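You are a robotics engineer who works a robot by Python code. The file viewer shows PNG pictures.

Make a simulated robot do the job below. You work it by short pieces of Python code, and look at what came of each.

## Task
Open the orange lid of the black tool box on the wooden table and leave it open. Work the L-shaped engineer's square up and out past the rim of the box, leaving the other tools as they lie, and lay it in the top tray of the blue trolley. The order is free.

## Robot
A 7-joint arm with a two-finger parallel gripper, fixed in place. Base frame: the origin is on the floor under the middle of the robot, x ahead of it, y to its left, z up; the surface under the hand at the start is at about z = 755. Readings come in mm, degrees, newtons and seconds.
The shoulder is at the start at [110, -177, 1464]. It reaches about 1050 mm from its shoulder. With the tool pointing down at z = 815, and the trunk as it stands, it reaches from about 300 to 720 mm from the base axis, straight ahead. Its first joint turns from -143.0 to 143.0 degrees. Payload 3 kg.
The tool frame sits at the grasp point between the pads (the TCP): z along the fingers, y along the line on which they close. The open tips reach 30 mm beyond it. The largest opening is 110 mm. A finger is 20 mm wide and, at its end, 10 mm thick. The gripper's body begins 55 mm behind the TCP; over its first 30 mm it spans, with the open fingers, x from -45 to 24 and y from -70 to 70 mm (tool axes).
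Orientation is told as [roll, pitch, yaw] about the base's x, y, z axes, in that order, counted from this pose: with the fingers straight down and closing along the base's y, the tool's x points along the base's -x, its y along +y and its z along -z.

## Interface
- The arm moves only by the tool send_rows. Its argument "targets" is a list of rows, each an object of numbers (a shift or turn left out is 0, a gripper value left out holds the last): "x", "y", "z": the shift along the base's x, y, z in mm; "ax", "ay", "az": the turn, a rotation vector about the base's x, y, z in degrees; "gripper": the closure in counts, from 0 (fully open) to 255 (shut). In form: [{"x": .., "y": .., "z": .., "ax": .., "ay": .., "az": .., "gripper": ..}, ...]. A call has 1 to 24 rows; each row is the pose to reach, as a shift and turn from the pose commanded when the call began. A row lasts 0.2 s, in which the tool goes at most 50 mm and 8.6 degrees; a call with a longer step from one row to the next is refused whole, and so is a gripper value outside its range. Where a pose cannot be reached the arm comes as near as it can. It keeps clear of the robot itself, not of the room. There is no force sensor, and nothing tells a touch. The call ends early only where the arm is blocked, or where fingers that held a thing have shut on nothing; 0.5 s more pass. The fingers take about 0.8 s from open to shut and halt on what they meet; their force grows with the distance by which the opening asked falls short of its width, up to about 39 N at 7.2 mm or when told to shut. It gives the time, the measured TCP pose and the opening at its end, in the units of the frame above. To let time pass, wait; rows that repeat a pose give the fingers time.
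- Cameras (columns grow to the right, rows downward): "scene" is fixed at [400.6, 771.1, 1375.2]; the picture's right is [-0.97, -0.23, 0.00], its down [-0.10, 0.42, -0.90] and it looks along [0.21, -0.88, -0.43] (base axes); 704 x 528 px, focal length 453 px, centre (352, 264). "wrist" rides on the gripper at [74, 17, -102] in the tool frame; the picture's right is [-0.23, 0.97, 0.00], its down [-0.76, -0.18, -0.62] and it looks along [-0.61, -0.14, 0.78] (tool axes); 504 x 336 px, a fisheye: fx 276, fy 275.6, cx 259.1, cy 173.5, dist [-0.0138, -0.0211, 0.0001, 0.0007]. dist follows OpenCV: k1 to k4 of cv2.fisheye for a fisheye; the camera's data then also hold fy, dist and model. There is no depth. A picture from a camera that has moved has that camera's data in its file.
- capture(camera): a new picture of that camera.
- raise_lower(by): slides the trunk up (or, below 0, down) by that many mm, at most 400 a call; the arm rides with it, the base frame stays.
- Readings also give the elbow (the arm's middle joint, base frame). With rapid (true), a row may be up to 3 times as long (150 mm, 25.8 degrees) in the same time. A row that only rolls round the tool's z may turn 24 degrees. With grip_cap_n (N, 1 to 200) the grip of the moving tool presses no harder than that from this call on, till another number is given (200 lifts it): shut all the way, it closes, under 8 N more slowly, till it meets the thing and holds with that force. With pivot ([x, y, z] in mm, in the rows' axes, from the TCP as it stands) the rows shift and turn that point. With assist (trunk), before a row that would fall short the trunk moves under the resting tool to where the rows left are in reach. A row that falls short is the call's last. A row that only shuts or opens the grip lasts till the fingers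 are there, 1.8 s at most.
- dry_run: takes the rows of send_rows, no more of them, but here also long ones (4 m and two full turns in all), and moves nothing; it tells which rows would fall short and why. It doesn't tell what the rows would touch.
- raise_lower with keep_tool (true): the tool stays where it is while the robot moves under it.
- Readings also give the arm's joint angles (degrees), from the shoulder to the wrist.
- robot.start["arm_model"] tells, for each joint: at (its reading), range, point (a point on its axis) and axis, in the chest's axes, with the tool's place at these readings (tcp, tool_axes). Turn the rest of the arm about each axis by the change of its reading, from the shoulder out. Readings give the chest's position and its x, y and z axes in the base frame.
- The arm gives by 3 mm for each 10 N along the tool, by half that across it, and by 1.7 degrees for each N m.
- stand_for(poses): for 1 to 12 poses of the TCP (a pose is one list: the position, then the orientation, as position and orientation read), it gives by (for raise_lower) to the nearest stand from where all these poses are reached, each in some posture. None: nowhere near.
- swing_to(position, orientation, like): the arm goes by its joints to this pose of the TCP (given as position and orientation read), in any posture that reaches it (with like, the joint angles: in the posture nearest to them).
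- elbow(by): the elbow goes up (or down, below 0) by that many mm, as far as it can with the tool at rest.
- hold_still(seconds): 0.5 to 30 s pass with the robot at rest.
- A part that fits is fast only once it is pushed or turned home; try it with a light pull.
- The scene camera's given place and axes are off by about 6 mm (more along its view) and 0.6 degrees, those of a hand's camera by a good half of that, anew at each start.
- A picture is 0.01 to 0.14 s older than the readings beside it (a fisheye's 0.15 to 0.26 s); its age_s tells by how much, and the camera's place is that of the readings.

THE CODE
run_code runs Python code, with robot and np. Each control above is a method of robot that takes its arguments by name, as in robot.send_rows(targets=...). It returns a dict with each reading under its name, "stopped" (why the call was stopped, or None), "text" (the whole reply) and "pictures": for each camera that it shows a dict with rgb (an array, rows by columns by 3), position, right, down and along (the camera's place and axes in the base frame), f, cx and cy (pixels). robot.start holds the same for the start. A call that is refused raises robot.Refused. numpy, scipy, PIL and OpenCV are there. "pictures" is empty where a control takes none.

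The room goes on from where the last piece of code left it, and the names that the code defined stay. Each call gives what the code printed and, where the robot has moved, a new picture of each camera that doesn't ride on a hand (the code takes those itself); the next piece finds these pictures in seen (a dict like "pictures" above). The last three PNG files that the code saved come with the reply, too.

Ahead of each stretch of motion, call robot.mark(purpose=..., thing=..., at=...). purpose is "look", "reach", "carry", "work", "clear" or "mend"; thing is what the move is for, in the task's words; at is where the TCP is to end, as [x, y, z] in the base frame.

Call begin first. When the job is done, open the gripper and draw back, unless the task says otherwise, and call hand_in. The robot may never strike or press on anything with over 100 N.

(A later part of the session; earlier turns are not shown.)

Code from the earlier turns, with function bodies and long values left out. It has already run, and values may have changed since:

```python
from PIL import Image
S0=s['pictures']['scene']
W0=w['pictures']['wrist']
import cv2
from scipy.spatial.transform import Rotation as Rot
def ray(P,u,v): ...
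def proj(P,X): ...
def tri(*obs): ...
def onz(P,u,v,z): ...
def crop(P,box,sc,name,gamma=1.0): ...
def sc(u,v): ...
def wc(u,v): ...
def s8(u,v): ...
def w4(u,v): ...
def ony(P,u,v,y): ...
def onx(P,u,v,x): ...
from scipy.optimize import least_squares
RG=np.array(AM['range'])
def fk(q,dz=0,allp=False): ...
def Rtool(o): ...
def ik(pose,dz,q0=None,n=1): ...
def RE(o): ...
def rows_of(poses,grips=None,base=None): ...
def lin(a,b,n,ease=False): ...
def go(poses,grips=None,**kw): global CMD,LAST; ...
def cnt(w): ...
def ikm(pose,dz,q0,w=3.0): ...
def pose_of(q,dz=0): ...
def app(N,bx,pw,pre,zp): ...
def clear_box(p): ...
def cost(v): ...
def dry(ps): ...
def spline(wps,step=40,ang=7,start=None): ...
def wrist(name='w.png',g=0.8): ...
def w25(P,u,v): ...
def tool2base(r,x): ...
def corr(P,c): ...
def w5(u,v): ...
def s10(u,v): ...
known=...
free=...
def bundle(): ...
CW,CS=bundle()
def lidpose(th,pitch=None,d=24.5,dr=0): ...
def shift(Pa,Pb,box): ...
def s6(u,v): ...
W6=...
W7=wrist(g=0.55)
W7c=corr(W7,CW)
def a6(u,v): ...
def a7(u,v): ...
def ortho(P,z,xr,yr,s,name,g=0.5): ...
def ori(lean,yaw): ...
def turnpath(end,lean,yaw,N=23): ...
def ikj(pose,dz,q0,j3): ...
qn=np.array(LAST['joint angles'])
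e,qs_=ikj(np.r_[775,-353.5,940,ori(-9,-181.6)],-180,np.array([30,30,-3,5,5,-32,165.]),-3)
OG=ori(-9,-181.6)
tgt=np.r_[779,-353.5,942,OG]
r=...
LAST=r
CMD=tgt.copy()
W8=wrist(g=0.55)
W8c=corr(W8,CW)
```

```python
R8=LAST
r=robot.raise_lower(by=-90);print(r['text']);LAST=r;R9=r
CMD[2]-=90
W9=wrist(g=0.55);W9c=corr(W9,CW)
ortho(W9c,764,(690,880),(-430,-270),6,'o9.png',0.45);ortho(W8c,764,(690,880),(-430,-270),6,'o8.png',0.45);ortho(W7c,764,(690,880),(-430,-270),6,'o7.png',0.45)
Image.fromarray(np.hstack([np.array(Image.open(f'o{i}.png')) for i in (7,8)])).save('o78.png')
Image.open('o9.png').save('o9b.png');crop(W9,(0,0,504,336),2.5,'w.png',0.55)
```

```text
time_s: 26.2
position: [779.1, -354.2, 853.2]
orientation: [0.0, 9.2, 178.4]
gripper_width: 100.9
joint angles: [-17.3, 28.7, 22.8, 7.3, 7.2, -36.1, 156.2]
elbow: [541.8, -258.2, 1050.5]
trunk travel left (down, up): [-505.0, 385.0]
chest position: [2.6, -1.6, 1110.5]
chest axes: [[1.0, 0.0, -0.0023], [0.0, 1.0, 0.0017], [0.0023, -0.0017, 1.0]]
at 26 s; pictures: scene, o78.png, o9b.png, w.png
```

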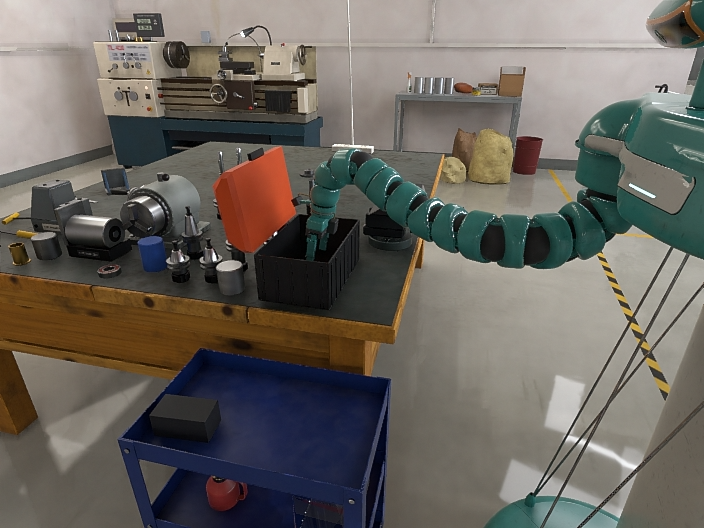

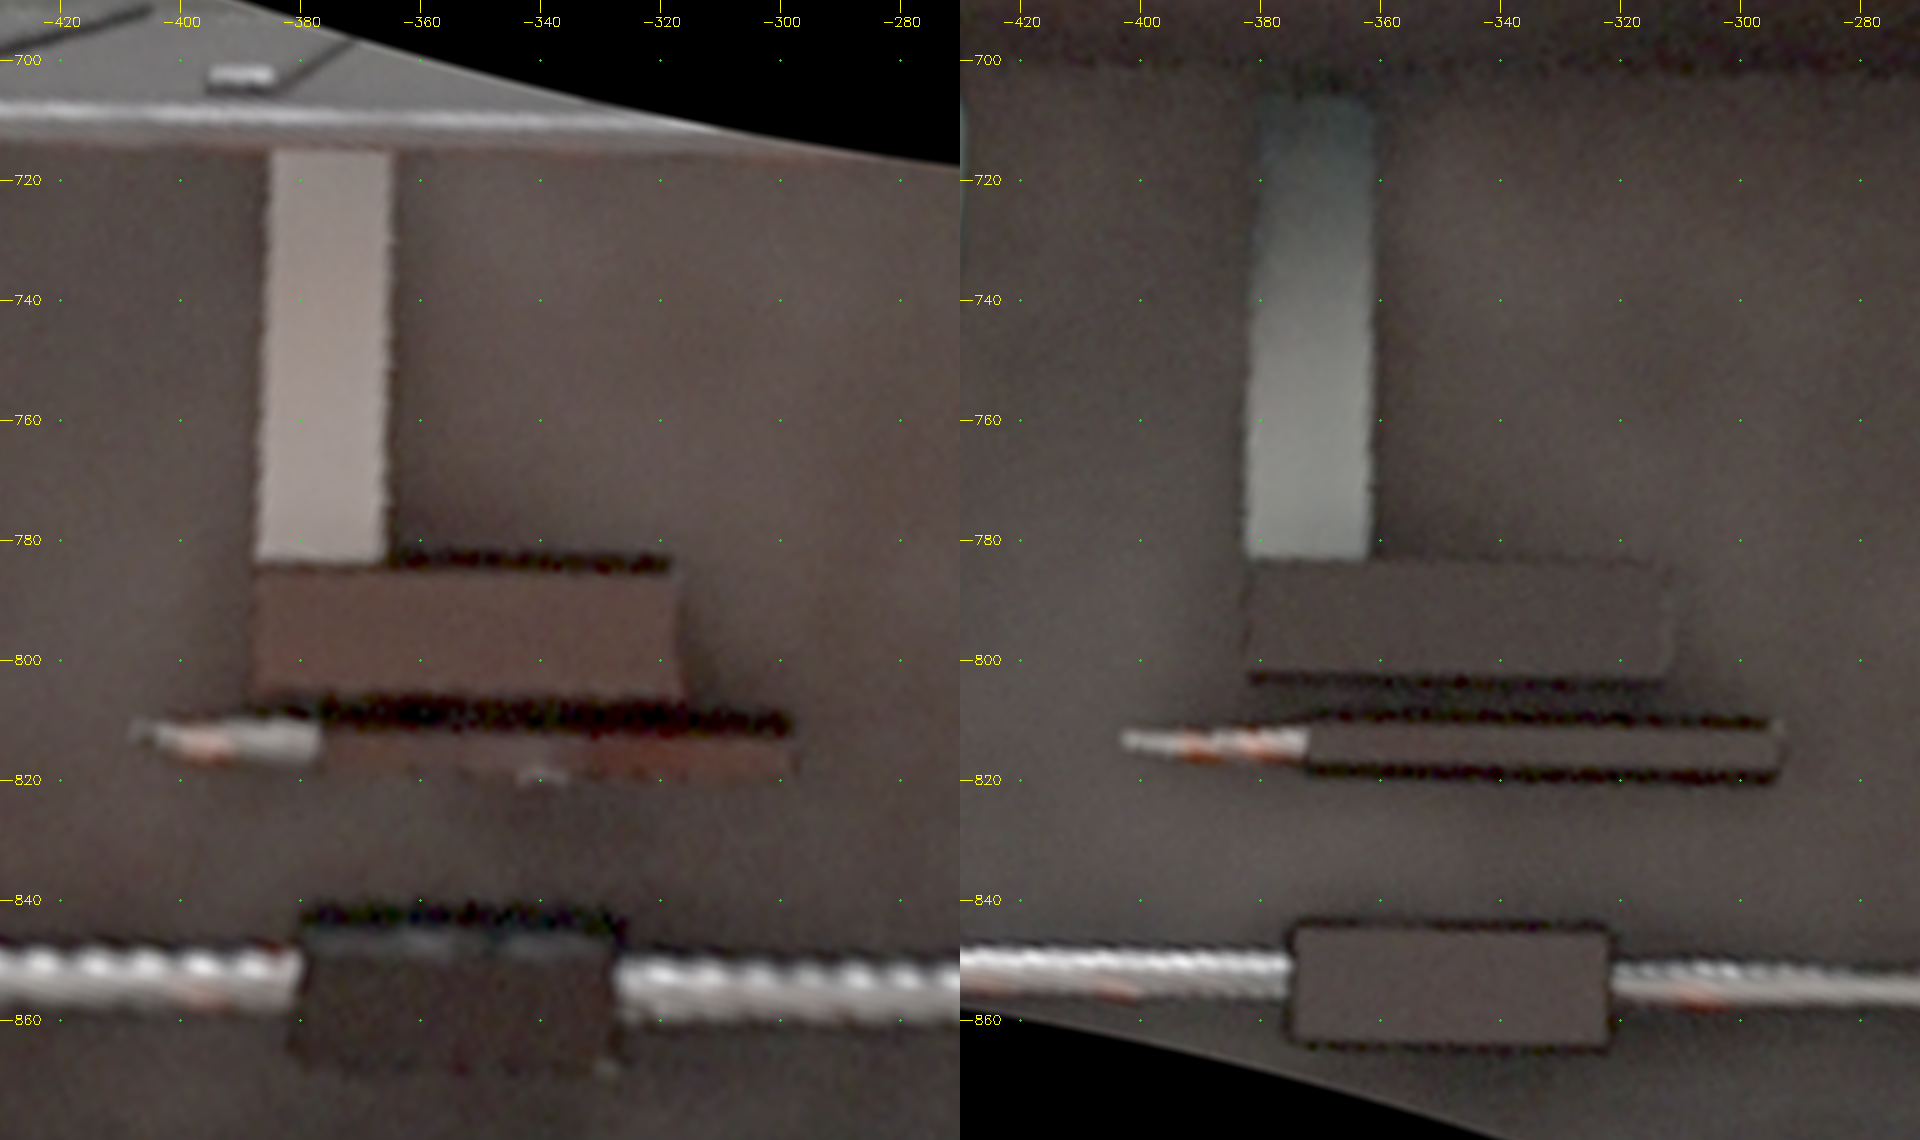

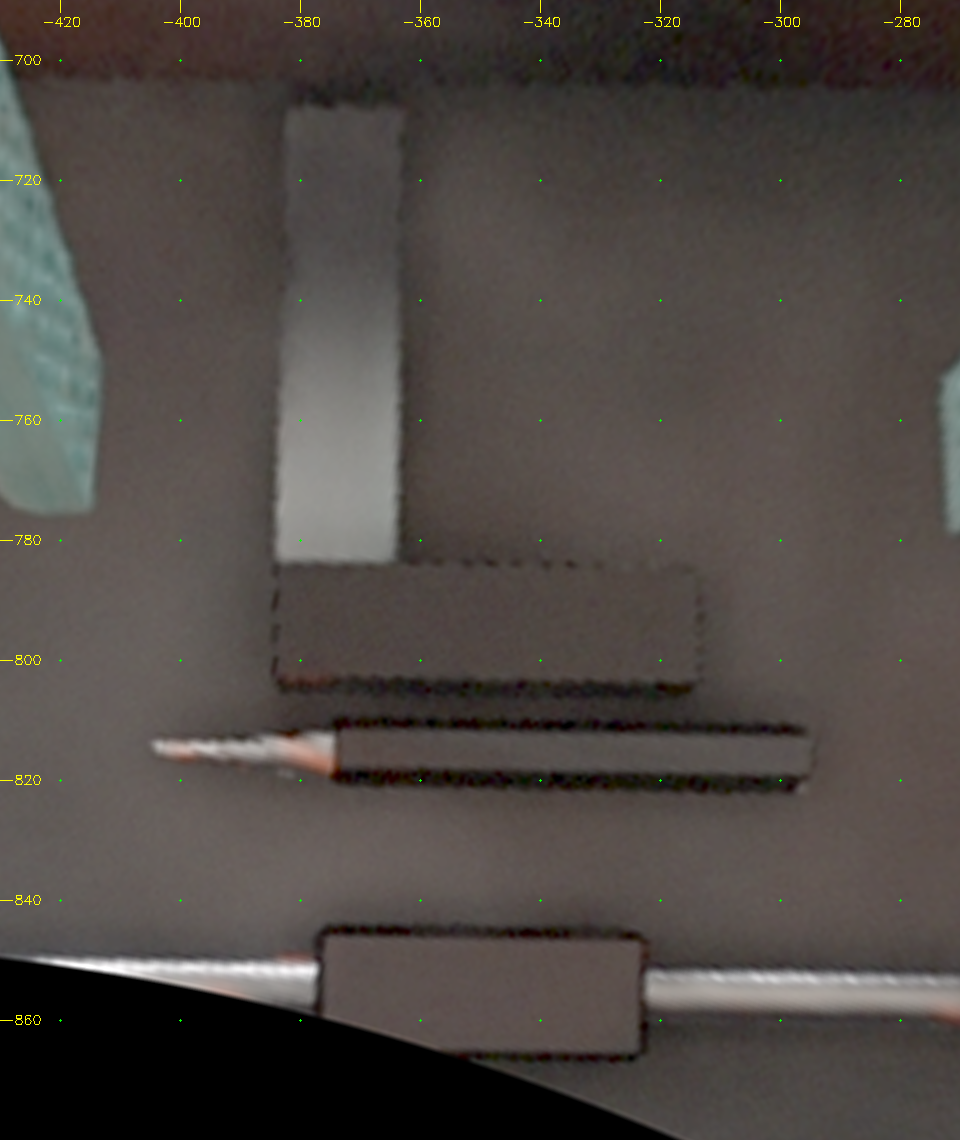

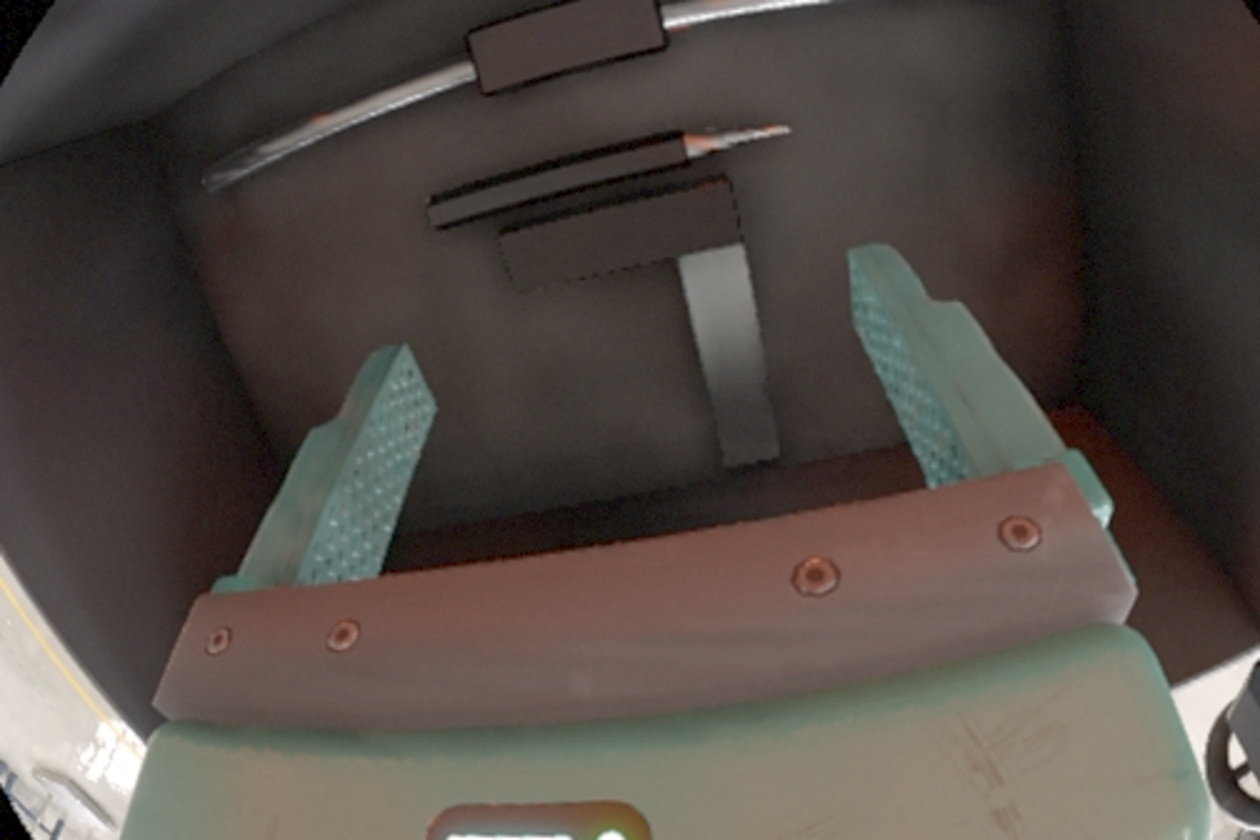

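```python
def oo(P,Pc,u,v): return (P,*proj(Pc,[690+v/6,-430+u/6,764]))
o7=lambda u,v:oo(W7,W7c,u,v);o8=lambda u,v:oo(W8,W8c,u-960,v);o9=lambda u,v:oo(W9,W9c,u,v)
free.update({'stock f-':[o7(254,572),o8(1245,559),o9(277,562)],'stock b-':[o7(251,696),o8(1246,674),o9(275,677)],
'stock f+':[o7(681,578),o8(1671,565),o9(703,568)],'stock b+':[o7(686,700),o8(1668,678),o9(698,683)],
'ptip':[(W6,*a6(362,380)[1:]),o7(131,731),o8(1120,738),o9(150,746)],'psh':[(W6,*a6(472,353)[1:]),o7(320,742),o8(1308,743),o9(336,752)],
'wr-':[(W6,*a6(495,492)[1:]),o7(302,975),o8(1290,972),o9(320,984)],'wr+':[(W6,*a6(692,457)[1:]),o7(615,985),o8(1612,982),o9(646,990)],
'bladetip-':[o8(1260,98),o9(285,106)],'bladetip+':[o8(1378,100),o9(405,108)]})
known+=[(tool2base(R9,[10,50.45,30]),w25(W9,848,250)),(tool2base(R9,[-10,50.45,30]),w25(W9,853,328)),(tool2base(R9,[10,-50.45,30]),w25(W9,406,344)),(tool2base(R9,[-10,-50.45,30]),w25(W9,438,408))]
CW2,CS2=bundle()
W9d=corr(W9,CW2);W8d=corr(W8,CW2);W7d=corr(W7,CW2)
print('stock bottom back edge',onx(W9d,*o9(500,697)[1:],803.3),onx(W9d,*o9(500,680)[1:],803.3))
print('stock bottom front edge',onx(W7d,*o7(550,549)[1:],784),onx(W7d,*o7(550,573)[1:],784))
print('front junction',onx(W9d,*o9(480,82)[1:],697.5),onx(W8d,*o8(1440,70)[1:],697.5),'rim inner',onz(W7d,*a7(375,84)[1:],888))
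```

```text
rms 1.0346306907469043 [3.89, -1.57, -0.44, -0.18, 0.55, 0.21, -1.81, 0.61, 14.01, -0.26, -0.11, 0.19]
tab+ [ 652.1 -310.8  904.6]
tab- [ 651.1 -387.4  904.5]
tab+b [ 667.1 -310.   905. ]
tab-b [ 666.8 -387.5  904. ]
tab+bot [ 653.5 -310.7  896.4]
h+ [ 763.2 -285.7  995. ]
h- [ 761.9 -412.3  994.5]
lb+ [ 671.6 -197.8  892.7]
lb- [ 667.  -496.5  891.9]
sh+ [ 670.  -199.9  915.6]
sh- [ 664.8 -495.5  915.8]
t+ [ 701.  -198.2  955.6]
t- [ 698.3 -499.2  956.6]
tb- [ 849.  -501.2  954.3]
stock f- [ 783.7 -384.9  767.3]
stock b- [ 803.1 -385.   769.7]
stock f+ [ 784.7 -314.4  766.9]
stock b+ [ 803.9 -314.9  767.9]
ptip [ 813.2 -406.6  760.4]
psh [ 814.3 -374.7  761.2]
wr- [ 853.7 -377.6  761.3]
wr+ [ 854.3 -323.5  764.6]
bladetip- [ 704.9 -383.5  761.4]
bladetip+ [ 705.  -363.2  760.7]
stock bottom back edge [ 803.3 -345.6  748.9] [ 803.3 -348.2  767.5]
stock bottom front edge [ 784.  -336.2  755.8] [ 784.  -336.1  766.9]
front junction [ 697.5 -350.3  756. ] [ 697.5 -351.3  755.1] rim inner [ 697.3 -356.4  888. ]
at 26 s; pictures: none, as the robot has not moved
```

```python
CW,CS=CW2,CS2;SC=corr(S0,CS)
OG=np.array([0,9,179.1])
g=np.r_[787.3,-349.3,787.8,OG]
ps=[np.r_[783,-351.5,838,0,9,178.7],np.r_[786,-350,820,0,9,179],np.r_[787.3,-349.3,804,OG],np.r_[787.3,-349.3,793,OG],g]
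t=dry(ps+[np.r_[788,-349,810,OG],np.r_[793,-349,860,OG]]);print(t)
if dry(ps).startswith('every'):
    go(ps,[25,35,45,45,45])
    W10=wrist(g=0.55);ortho(corr(W10,CW),762,(690,880),(-430,-270),6,'o9.png',0.45)
```

```text
every row is in reach
time_s: 27.5
position: [787.3, -350.3, 789.6]
orientation: [-0.1, 8.9, 178.8]
gripper_width: 91.0
joint angles: [-18.3, 31.2, 22.7, 0.6, 1.4, -29.0, 153.9]
elbow: [553.7, -251.6, 1051.2]
joints allow a turn about the tool's z of: [10.0, -340.0]
trunk travel left (down, up): [-505.0, 385.0]
chest position: [2.0, -2.0, 1115.1]
chest axes: [[1.0, 0.0001, -0.002], [-0.0001, 1.0, 0.0014], [0.002, -0.0014, 1.0]]
stopped None | cmd [ 787.3 -349.3  787.8    0.     9.   179.1]
at 28 s; pictures: scene, w.png, o9.png
```

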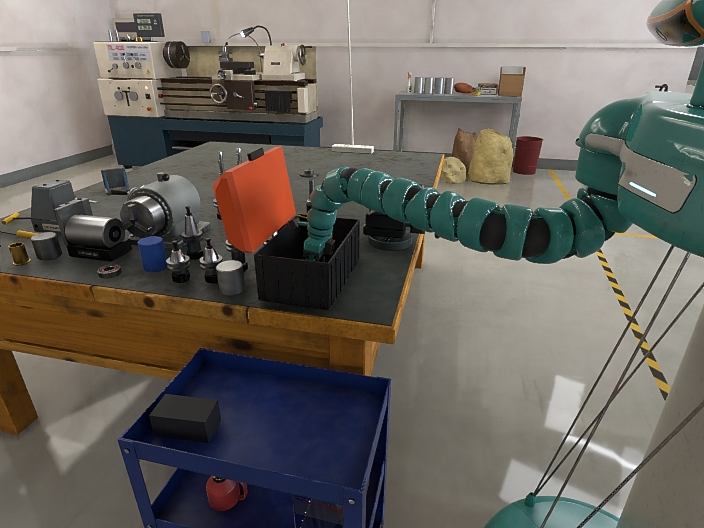

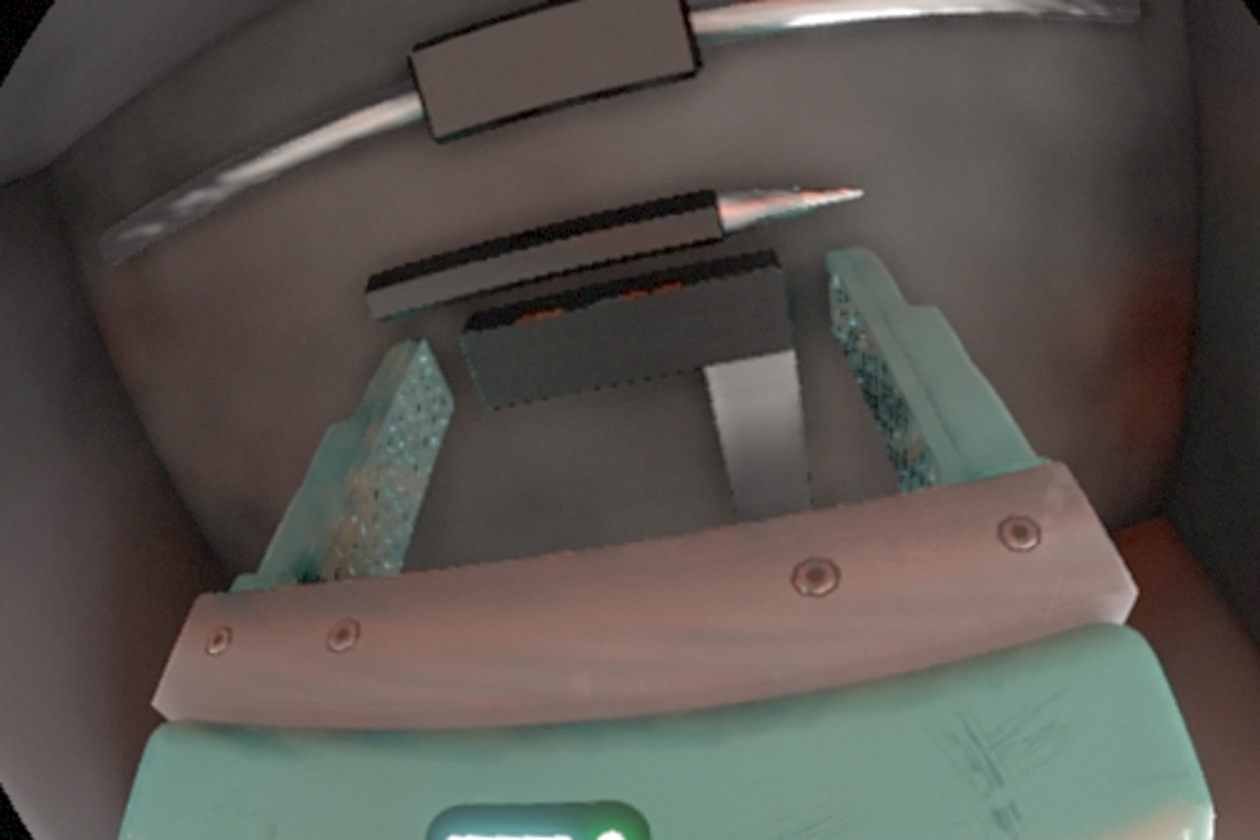

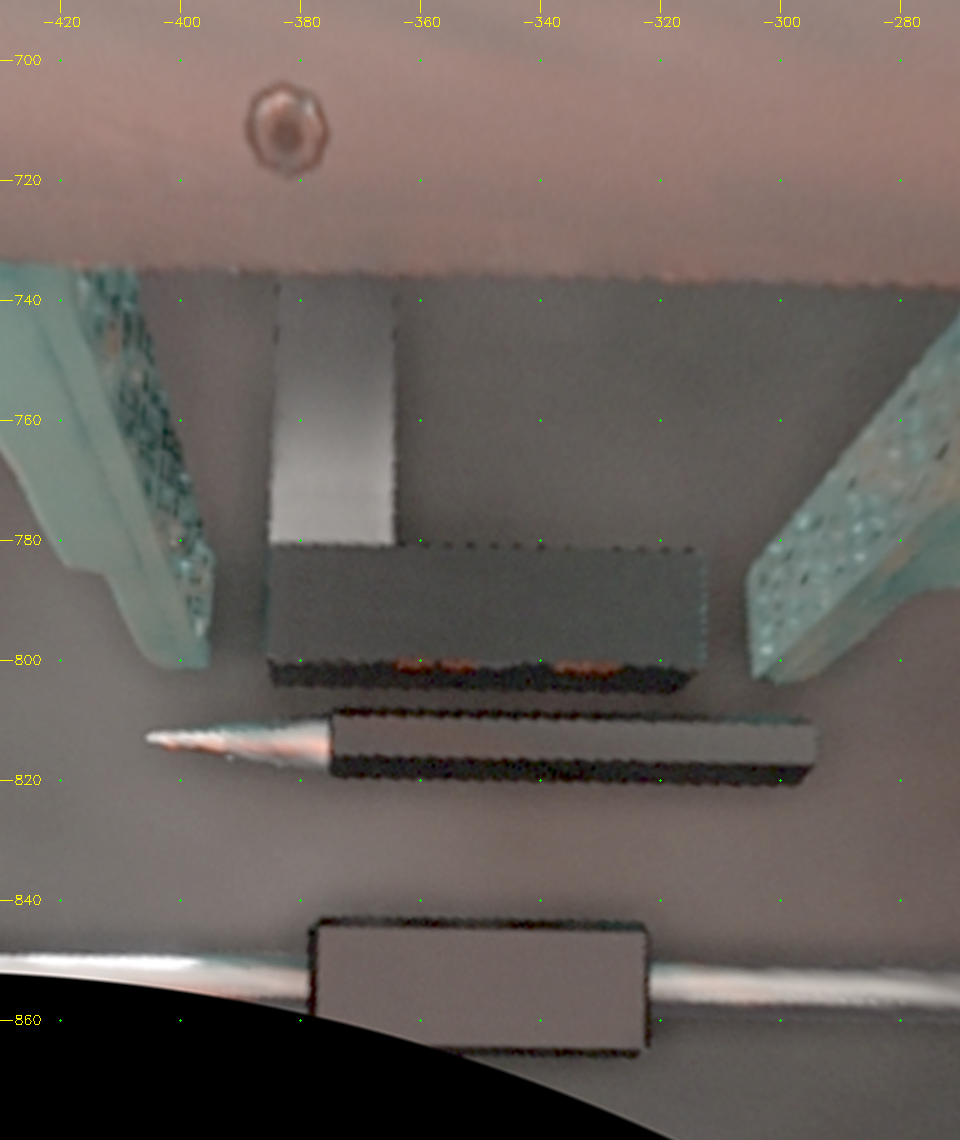

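```python
go([CMD],[255],grip_cap_n=30);RGRIP=LAST
W11=wrist('w11.png',g=0.55)
if 64<LAST['gripper_width']<74:
    robot.mark(purpose='carry',thing="engineer's square",at=[793,-349,970])
    go([np.r_[787.3,-349.3,793,OG],np.r_[787.8,-349.3,804,OG],np.r_[790.5,-349.3,821,OG],np.r_[793,-349.3,840,OG]])
    W12=wrist(g=0.55)
for p in [(201,348),(391,379),(363,493),(118,439)]: print(onz(SC,*p,621))
```

```text
time_s: 28.9
position: [787.3, -350.2, 789.6]
orientation: [0.0, 8.8, 178.9]
gripper_width: 69.5
joint angles: [-18.3, 31.2, 22.7, 0.7, 1.4, -29.0, 153.8]
elbow: [553.7, -251.6, 1051.2]
joints allow a turn about the tool's z of: [10.0, -340.0]
trunk travel left (down, up): [-505.0, 385.0]
chest position: [1.9, -2.0, 1115.0]
chest axes: [[1.0, 0.0001, -0.0019], [-0.0001, 1.0, 0.0014], [0.0019, -0.0014, 1.0]]
stopped None | cmd [ 787.3 -349.3  787.8    0.     9.   179.1]
time_s: 30.2
position: [794.4, -349.2, 841.6]
orientation: [-0.1, 8.8, 178.9]
gripper_width: 69.5
joint angles: [-16.2, 32.2, 21.0, 1.9, -0.7, -31.4, 155.0]
elbow: [556.6, -254.3, 1081.7]
joints allow a turn about the tool's z of: [10.0, -350.0]
trunk travel left (down, up): [-505.0, 385.0]
chest position: [1.8, -2.6, 1113.4]
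chest axes: [[1.0, 0.0001, -0.0026], [-0.0001, 1.0, 0.0018], [0.0026, -0.0018, 1.0]]
stopped None | cmd [ 793.  -349.3  840.     0.     9.   179.1]
[1047.6 -129.6  621. ]
[ 521.2 -122.8  621. ]
[521.2 202.9 621. ]
[1051.1  197.6  621. ]
at 30 s; pictures: scene, w11.png, w.png
```

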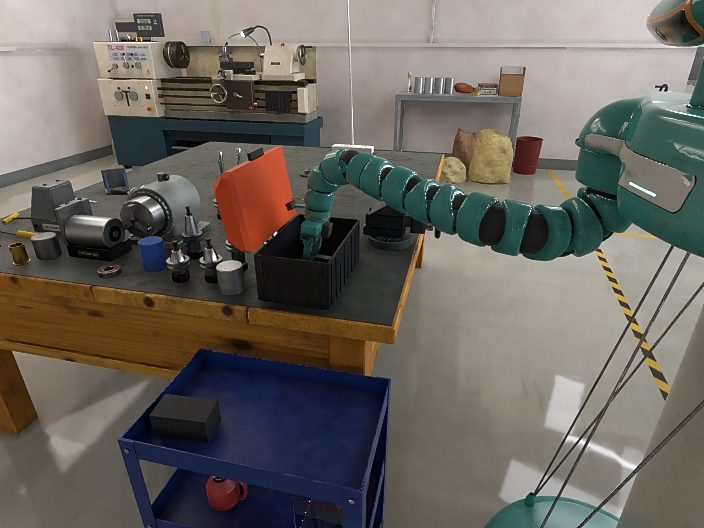

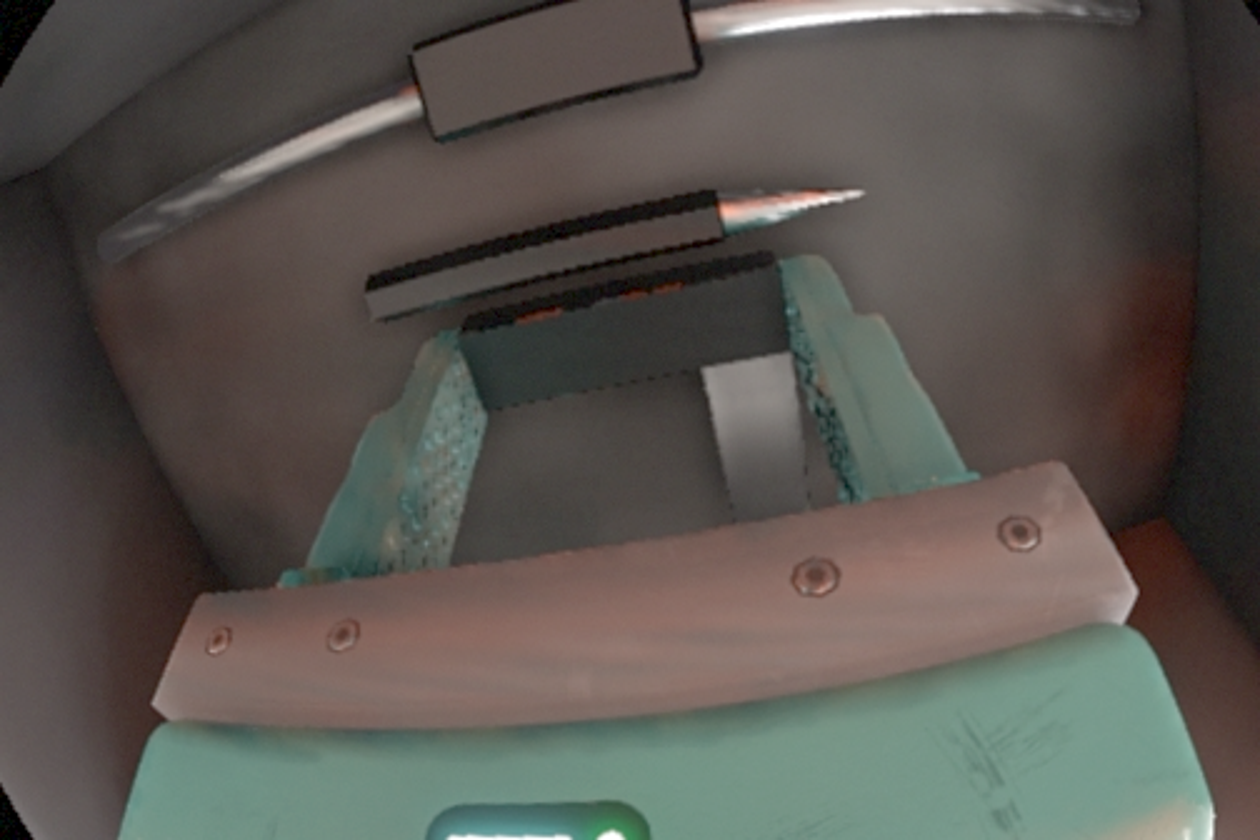

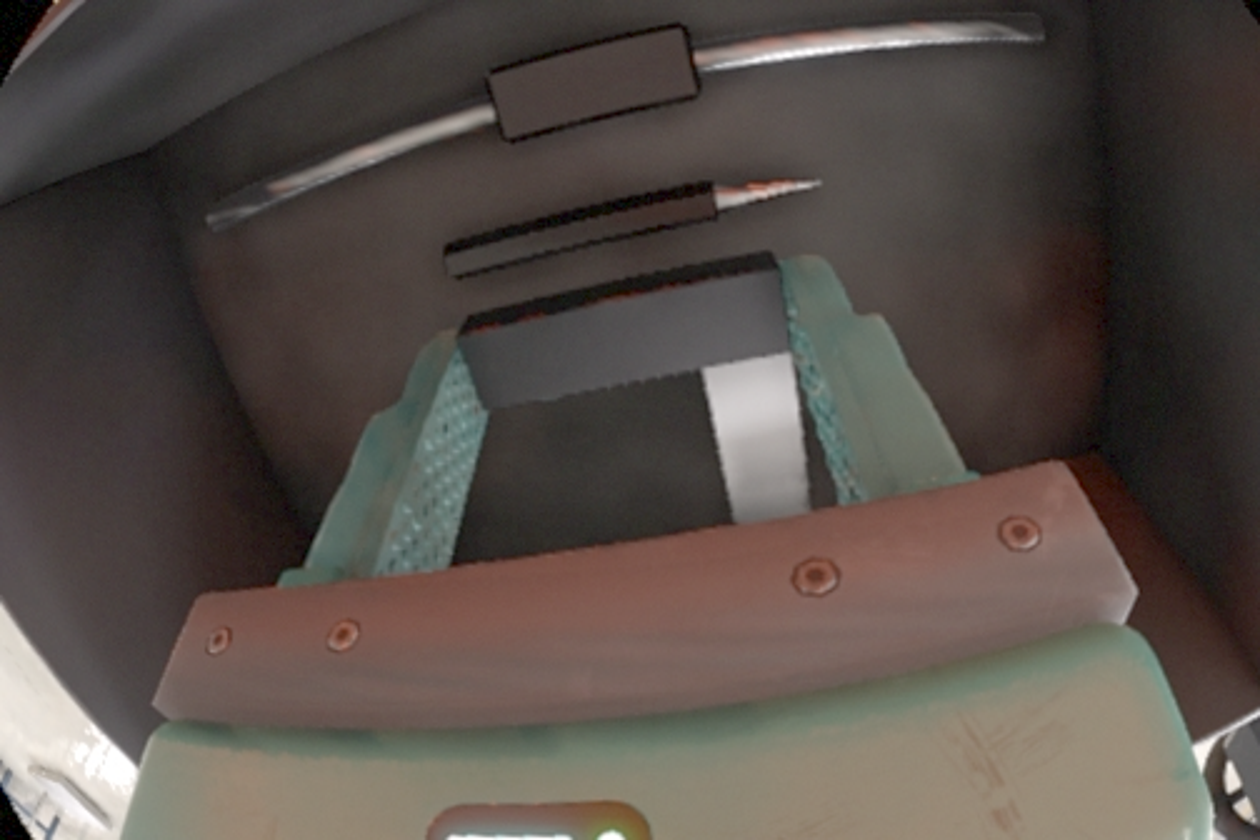

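```python
def carry(zt=958):
    return spline([[793,-349.3,880,0,9,179.1],[793,-349,928,0,9,179.1],[790,-325,zt-4,0,9,181],[783,-250,zt,0,9,186],[765,-140,zt-2,0,9,194],[740,-45,925,0,9,201],[715,15,840,0,9,206],[703,30,760,0,9,208],[700,32,690,0,9,208]],step=32,ang=7)
ps=carry();print(len(ps),dry(ps+[[700,32,600,0,9,208]]))
q=np.array(LAST['joint angles'])
for p in ps+[np.array([700,32,600,0,9,208.])]:
    e,q=ik(p,-268,q);print(p[:3],round(e),q)
print(np.array(fk(q,-268,True)))
```

```text
22 every row is in reach
[ 793.  -349.3  870.6] 0 [  5.6  29.3   9.5   7.5   4.5 -36.6 158.2]
[ 793.  -349.2  902. ] 0 [  6.5  30.2   8.7   7.9   3.7 -37.9 158.7]
[ 792.9 -348.5  931.3] 0 [  8.4  31.1   7.2   8.    2.9 -39.  159.5]
[ 790.1 -325.9  953.8] 0 [  5.3  32.7   8.    6.3   1.3 -38.3 158.5]
[ 787.5 -298.   956.6] 0 [  1.4  33.8   9.    4.4  -0.2 -36.8 157.7]
[ 784.7 -265.9  957.8] 0 [ -0.8  35.    8.7   2.2  -1.2 -35.  158.4]
[ 781.1 -235.   958. ] 0 [ -2.5  35.9   8.    0.6  -1.7 -33.6 159.2]
[ 776.7 -204.5  957.6] 0 [ -3.9  36.5   7.3  -0.8  -1.9 -32.4 160.1]
[ 771.6 -174.1  957. ] 0 [ -6.1  37.    7.   -1.8  -2.1 -31.6 160.7]
[ 765.9 -144.4  956.2] 0 [-12.4  37.    9.6  -1.5  -3.8 -31.8 159.6]
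[ 759.4 -114.5  952.7] 0 [-17.5  37.   11.3  -1.5  -4.8 -31.6 159.2]
[751.8 -84.4 943.9] 0 [-21.1  37.   11.9  -2.   -5.3 -30.9 159.4]
[743.9 -57.  931.9] 0 [-22.8  37.   11.5  -3.   -5.1 -29.7 160.2]
[736.4 -34.7 917.4] 0 [-24.   36.8  11.1  -3.8  -4.7 -28.4 160.8]
[728.7 -14.3 895.4] 0 [-25.1  36.4  10.7  -4.6  -4.  -27.  161.2]
[721.4   3.  868.3] 0 [-26.   35.6  10.4  -5.3  -3.  -25.4 161.4]
[715.1  14.9 840.5] 0 [-26.6  34.7  10.1  -5.7  -2.  -24.  161.1]
[709.7  22.5 812. ] 0 [-26.9  33.8   9.9  -6.   -0.8 -22.8 160.4]
[705.1  28.  781.6] 0 [-27.   32.6   9.7  -6.    0.6 -21.6 159.6]
[702.4  30.4 751.2] 0 [-26.9  31.3   9.4  -5.8   2.  -20.7 159.1]
[700.7  31.6 720.8] 0 [-26.6  29.9   9.1  -5.3   3.5 -20.1 158.8]
[700.  32. 690.] 0 [-26.2  28.5   8.8  -4.5   5.1 -19.7 158.5]
[700.  32. 600.] 0 [-20.   23.9   3.9  -1.2   5.6 -19.5 162.3]
[[ 109.2 -178.  1196.8]
 [ 203.8 -143.4 1040. ]
 [ 295.5  -68.9 1003. ]
 [ 545.2  -14.4  962. ]
 [ 604.    -2.3  936.8]
 [ 673.1   17.6  792.6]
 [ 681.4   22.   733.3]
 [ 700.    32.   600. ]]
at 30 s; pictures: scene
```

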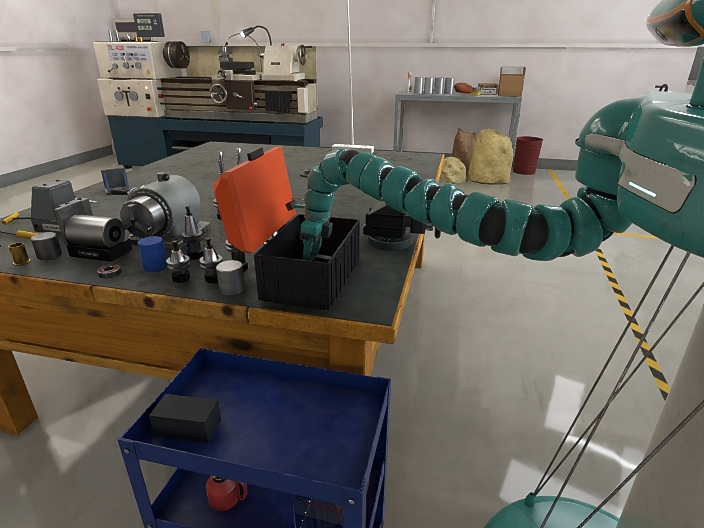

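```python
robot.mark(purpose='carry',thing="engineer's square",at=[700,32,603])
go(ps+[np.array([700,32,672,0,9,208.])]);R13=LAST
W13=wrist(g=0.7);S13=robot.capture(camera='scene')['pictures']['scene']
crop(S13,(110,330,400,528),4.5,'s1c.png',0.55)
```

```text
time_s: 35.5
position: [700.7, 31.1, 671.4]
orientation: [0.0, 9.0, -152.2]
gripper_width: 69.5
joint angles: [-63.3, 15.9, 32.6, 10.6, 41.0, -32.7, 171.2]
elbow: [456.2, -57.3, 898.0]
joints allow a turn about the tool's z of: [10.0, -350.0]
trunk travel left (down, up): [-505.0, 385.0]
chest position: [1.9, -0.7, 1113.1]
chest axes: [[1.0, 0.0, -0.002], [0.0, 1.0, 0.0006], [0.002, -0.0006, 1.0]]
stopped None | cmd [700.  32. 672.   0.   9. 208.]
at 35 s; pictures: scene, w.png, s1c.png
```

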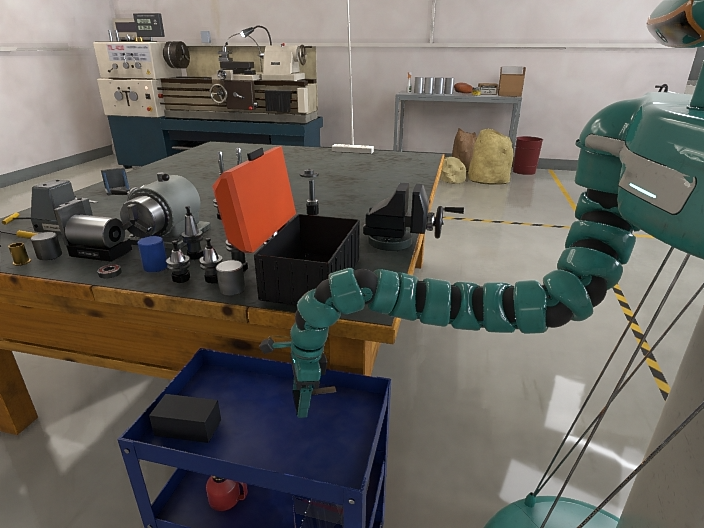

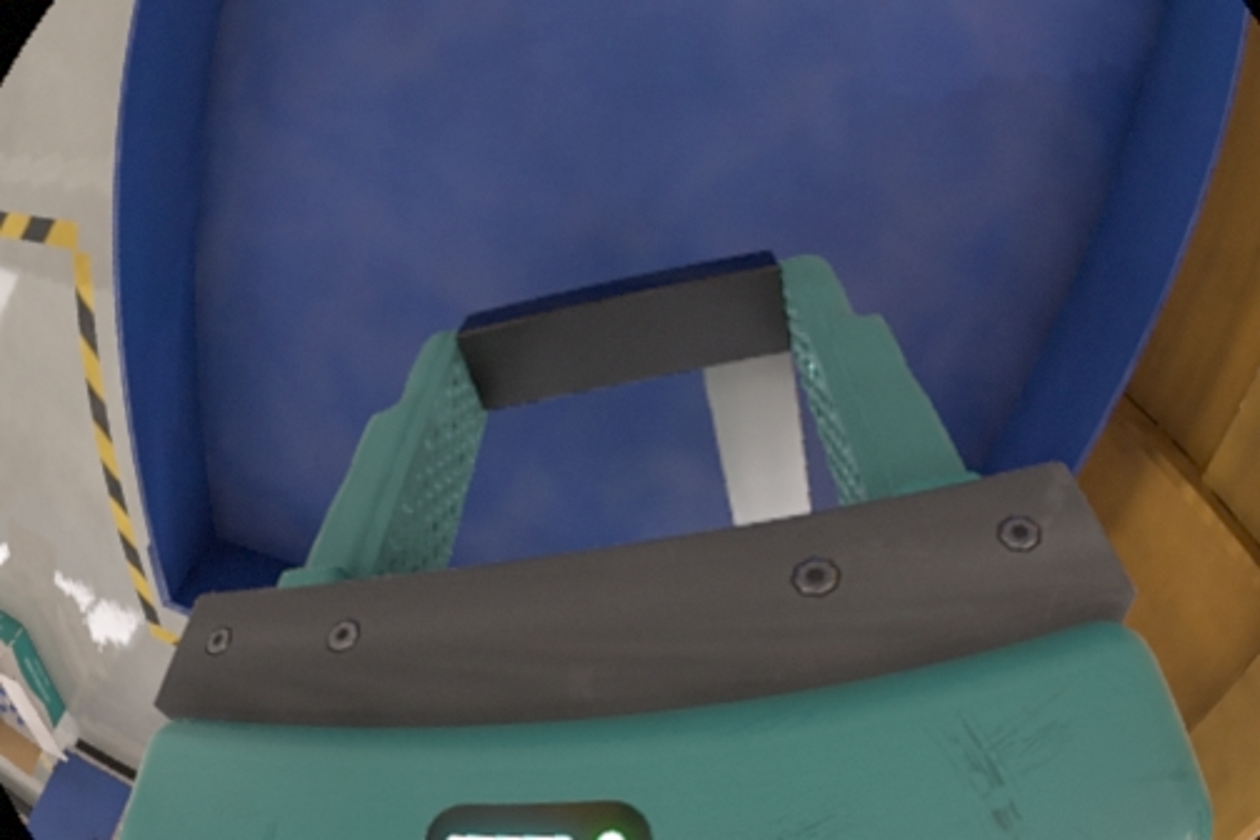

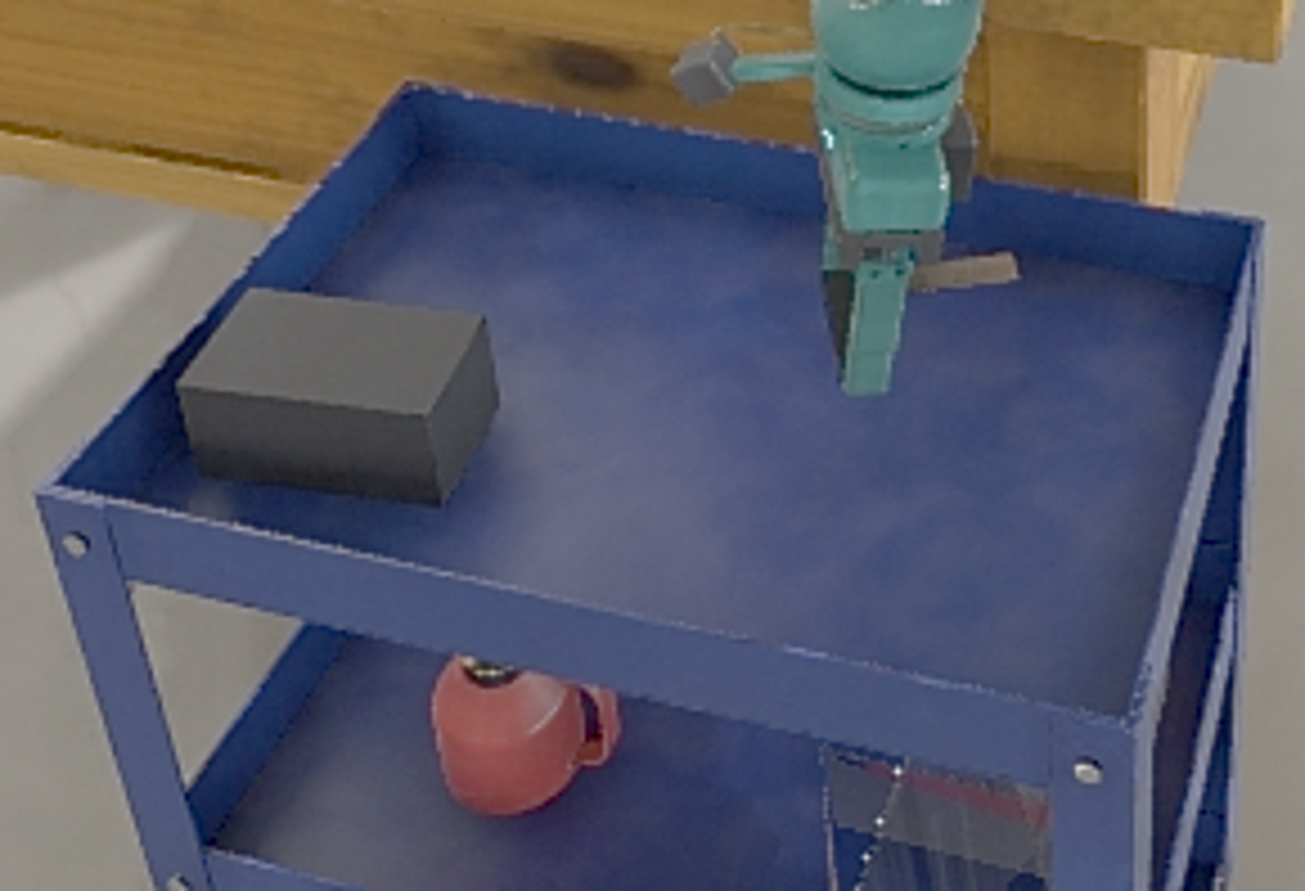

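```python
W13c=corr(W13,CW)
def s45(u,v): return (SC,110+u/4.5-.5,330+v/4.5-.5)
print('rim corner',*tri(s45(1134,722),w25(W13c,171,603)))
for z in (616,621,626):
    print(z,'+y rim',[onz(*w25(W13c,*p),z)[1].round(1) for p in((135,0),(117,200),(124,380),(140,490))],[onz(*s45(*p),z)[1].round(1) for p in((800,652),(1040,704))],'-y rim',[onz(*w25(W13c,*p),z)[1].round(1) for p in((1243,50),(1196,220),(1128,388))],[onz(*s45(*p),z)[1].round(1) for p in((800,149),(1120,198))])
for z in (560,565,570,575):
    print(z,'+y floor',[onz(*w25(W13c,*p),z)[1].round(1) for p in((217,30),(199,200),(198,350),(214,530))],'-y floor',[onz(*w25(W13c,*p),z)[1].round(1) for p in((1155,30),(1100,210),(1035,370))],[onz(*s45(*p),z)[1].round(1) for p in((700,198),(1180,280))])
W6d=corr(W6,CW)
print('black box bottom',*tri(s45(499,403),w25(W6d,1031,95)),*tri(s45(499,403),(corr(W0,CW),410.5,75.5)))
print('top',*tri(s45(486,317),w25(W6d,1055,110)))
for x in ([10,45,30],[-10,45,30],[10,-45,30],[-10,-45,30]): print((proj(SC,tool2base(R13,x))+.5-[110,330])*4.5)
print(dry([[700,32,z,0,9,208+(672-z)*0.08] for z in (650,625,605,595)]))
```

```text
rim corner [526.5 196.9 618.9] [1.4, 1.4]
616 +y rim [np.float64(202.7), np.float64(200.9), np.float64(201.7), np.float64(202.4)] [np.float64(193.5), np.float64(194.3)] -y rim [np.float64(-122.7), np.float64(-122.5), np.float64(-124.4)] [np.float64(-130.2), np.float64(-130.5)]
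621 +y rim [np.float64(197.9), np.float64(196.1), np.float64(196.8), np.float64(197.6)] [np.float64(197.3), np.float64(198.1)] -y rim [np.float64(-117.8), np.float64(-117.6), np.float64(-119.5)] [np.float64(-124.3), np.float64(-124.6)]
626 +y rim [np.float64(193.0), np.float64(191.2), np.float64(192.0), np.float64(192.7)] [np.float64(201.1), np.float64(201.8)] -y rim [np.float64(-113.0), np.float64(-112.8), np.float64(-114.7)] [np.float64(-118.4), np.float64(-118.7)]
560 +y floor [np.float64(206.4), np.float64(205.4), np.float64(205.6), np.float64(207.3)] -y floor [np.float64(-124.7), np.float64(-124.9), np.float64(-126.7)] [np.float64(-138.2), np.float64(-134.5)]
565 +y floor [np.float64(202.7), np.float64(201.7), np.float64(201.9), np.float64(203.6)] -y floor [np.float64(-121.1), np.float64(-121.2), np.float64(-123.0)] [np.float64(-132.6), np.float64(-129.0)]
570 +y floor [np.float64(198.9), np.float64(198.0), np.float64(198.2), np.float64(199.8)] -y floor [np.float64(-117.4), np.float64(-117.6), np.float64(-119.3)] [np.float64(-127.1), np.float64(-123.4)]
575 +y floor [np.float64(195.2), np.float64(194.3), np.float64(194.5), np.float64(196.1)] -y floor [np.float64(-113.7), np.float64(-113.9), np.float64(-115.6)] [np.float64(-121.5), np.float64(-117.9)]
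black box bottom [894.4  58.2 578. ] [0.4, 0.4] [891.4  59.8 579.1] [2.3, 2.3]
top [894.1  56.  634.2] [1.0, 1.0]
[821.6 277.1]
[859.9 275.2]
[846.3 402.8]
[887.5 400.1]
every row is in reach
at 35 s; pictures: scene
```

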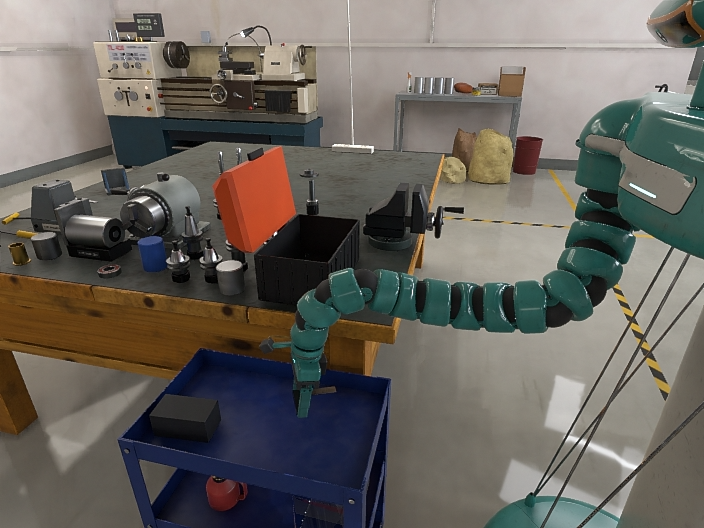

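```python
go([np.array([700,32,z,0,9,208+(672-z)*0.08]) for z in (658,640,626,618)]);R14=LAST
W14=wrist(g=0.7);W14c=corr(W14,CW)
def samp(P,X,Y,z):
    d=np.stack([X,Y,np.full_like(X,z)],-1)-P['position'];x,y,zz=d@P['right'],d@P['down'],d@P['along']
    r=np.hypot(x,y);t=np.arctan2(r,zz);k=P['dist'];td=t*(1+k[0]*t**2+k[1]*t**4+k[2]*t**6+k[3]*t**8);u=P['cx']+P['f']*td*x/r;v=P['cy']+P['fy']*td*y/r
    m=np.full((336,504),255,np.uint8);cv2.fillPoly(m,[np.array([(0,240),(100,220),(165,122),(310,92),(340,98),(400,180),(504,170),(504,336),(0,336)])],0)
    u=u.astype(np.float32);v=v.astype(np.float32)
    im=P['rgb'].astype(np.float32)
    return cv2.remap(im[...,0]/(im[...,2]+5),u,v,cv2.INTER_LINEAR),cv2.remap(m,u,v,cv2.INTER_LINEAR)>254
X,Y=np.meshgrid(np.arange(550,850,1.),np.arange(-100,175,1.),indexing='ij')
def bp(a,m):
    m=m.astype(np.float32);g=lambda s:cv2.GaussianBlur(a*m,(0,0),s)/(cv2.GaussianBlur(m,(0,0),s)+1e-6);return g(2)-g(10)
res=[]
for z in range(552,590,2):
    a,ma=samp(W13c,X,Y,z);b,mb=samp(W14c,X,Y,z);m=ma&mb
    res.append((z,round(float(np.corrcoef(bp(a,m)[m],bp(b,m)[m])[0,1]),3)))
print(res)
```

```text
time_s: 36.6
position: [699.7, 32.4, 618.0]
orientation: [0.1, 8.8, -147.6]
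gripper_width: 69.5
joint angles: [-60.4, 15.9, 28.9, 9.2, 37.4, -30.0, 164.8]
elbow: [460.0, -50.7, 869.5]
joints allow a turn about the tool's z of: [20.0, -340.0]
trunk travel left (down, up): [-505.0, 385.0]
chest position: [2.0, -0.6, 1113.1]
chest axes: [[1.0, 0.0, -0.0021], [0.0, 1.0, 0.0006], [0.0021, -0.0006, 1.0]]
stopped None | cmd [700.   32.  618.    0.    9.  212.3]
[(552, 0.884), (554, 0.9), (556, 0.913), (558, 0.924), (560, 0.933), (562, 0.941), (564, 0.946), (566, 0.949), (568, 0.949), (570, 0.946), (572, 0.939), (574, 0.93), (576, 0.916), (578, 0.899), (580, 0.877), (582, 0.855), (584, 0.833), (586, 0.809), (588, 0.786)]
at 37 s; pictures: scene, w.png
```

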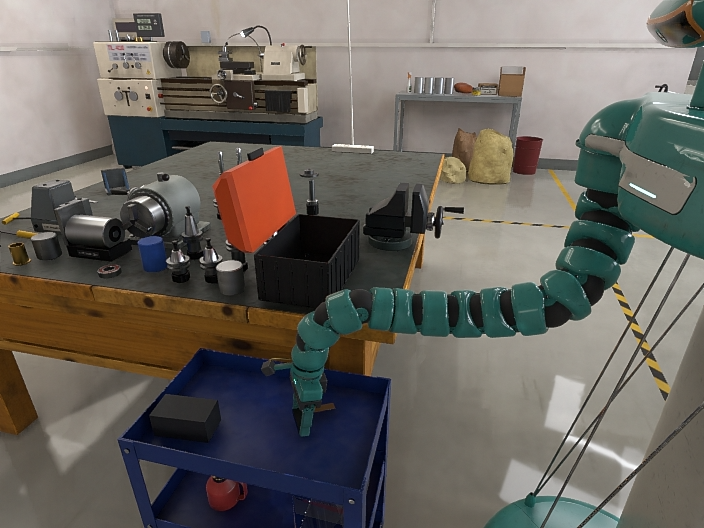

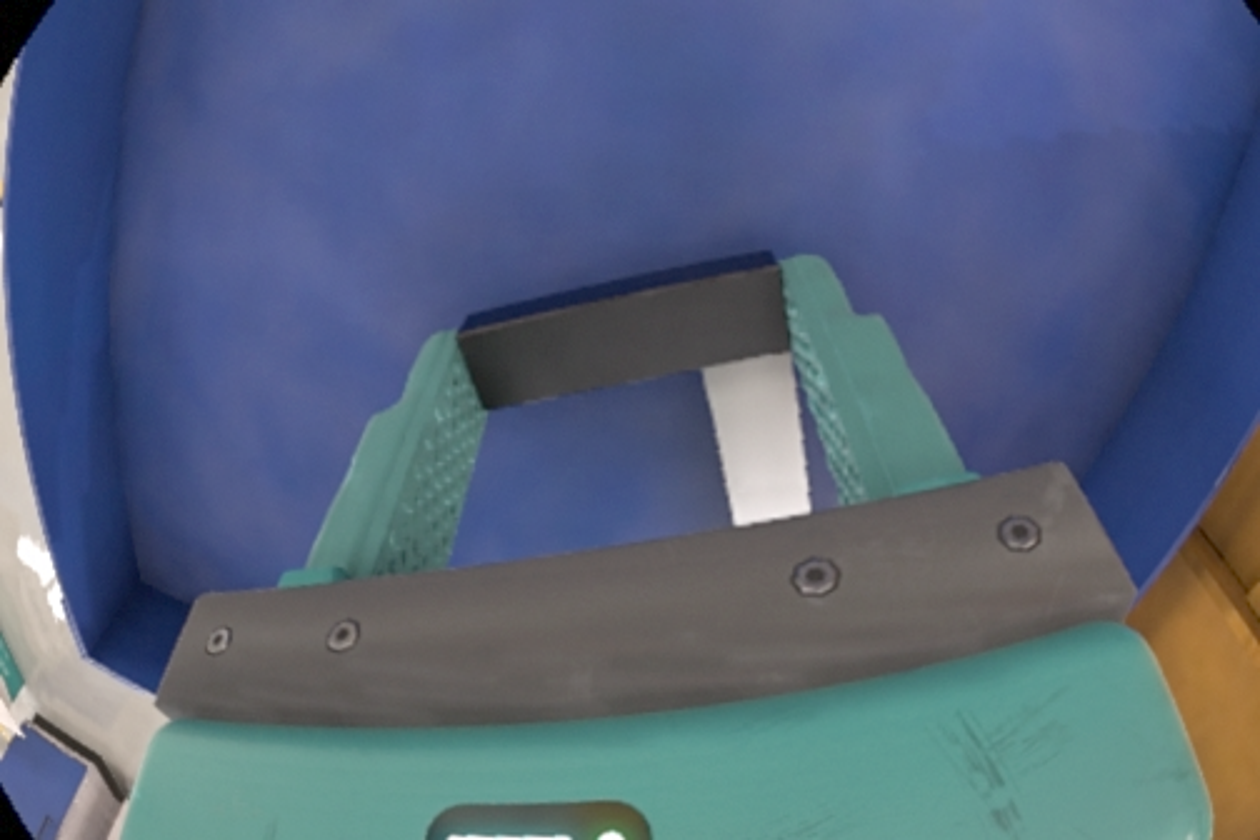

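```python
go([np.array([700,32,z,0,9,212.3]) for z in (612,607,603.5,601.5)])
W15=wrist(g=0.7)
```

```text
time_s: 37.5
position: [700.0, 32.5, 604.3]
orientation: [0.0, 9.0, -147.7]
gripper_width: 69.5
joint angles: [-63.3, 16.5, 29.5, 7.1, 36.5, -28.4, 161.7]
elbow: [459.2, -42.4, 869.4]
joints allow a turn about the tool's z of: [20.0, -340.0]
trunk travel left (down, up): [-505.0, 385.0]
chest position: [1.5, -0.8, 1113.6]
chest axes: [[1.0, -0.0001, -0.0016], [0.0001, 1.0, 0.0007], [0.0016, -0.0007, 1.0]]
stopped None | cmd [700.   32.  601.5   0.    9.  212.3]
at 38 s; pictures: scene, w.png
```

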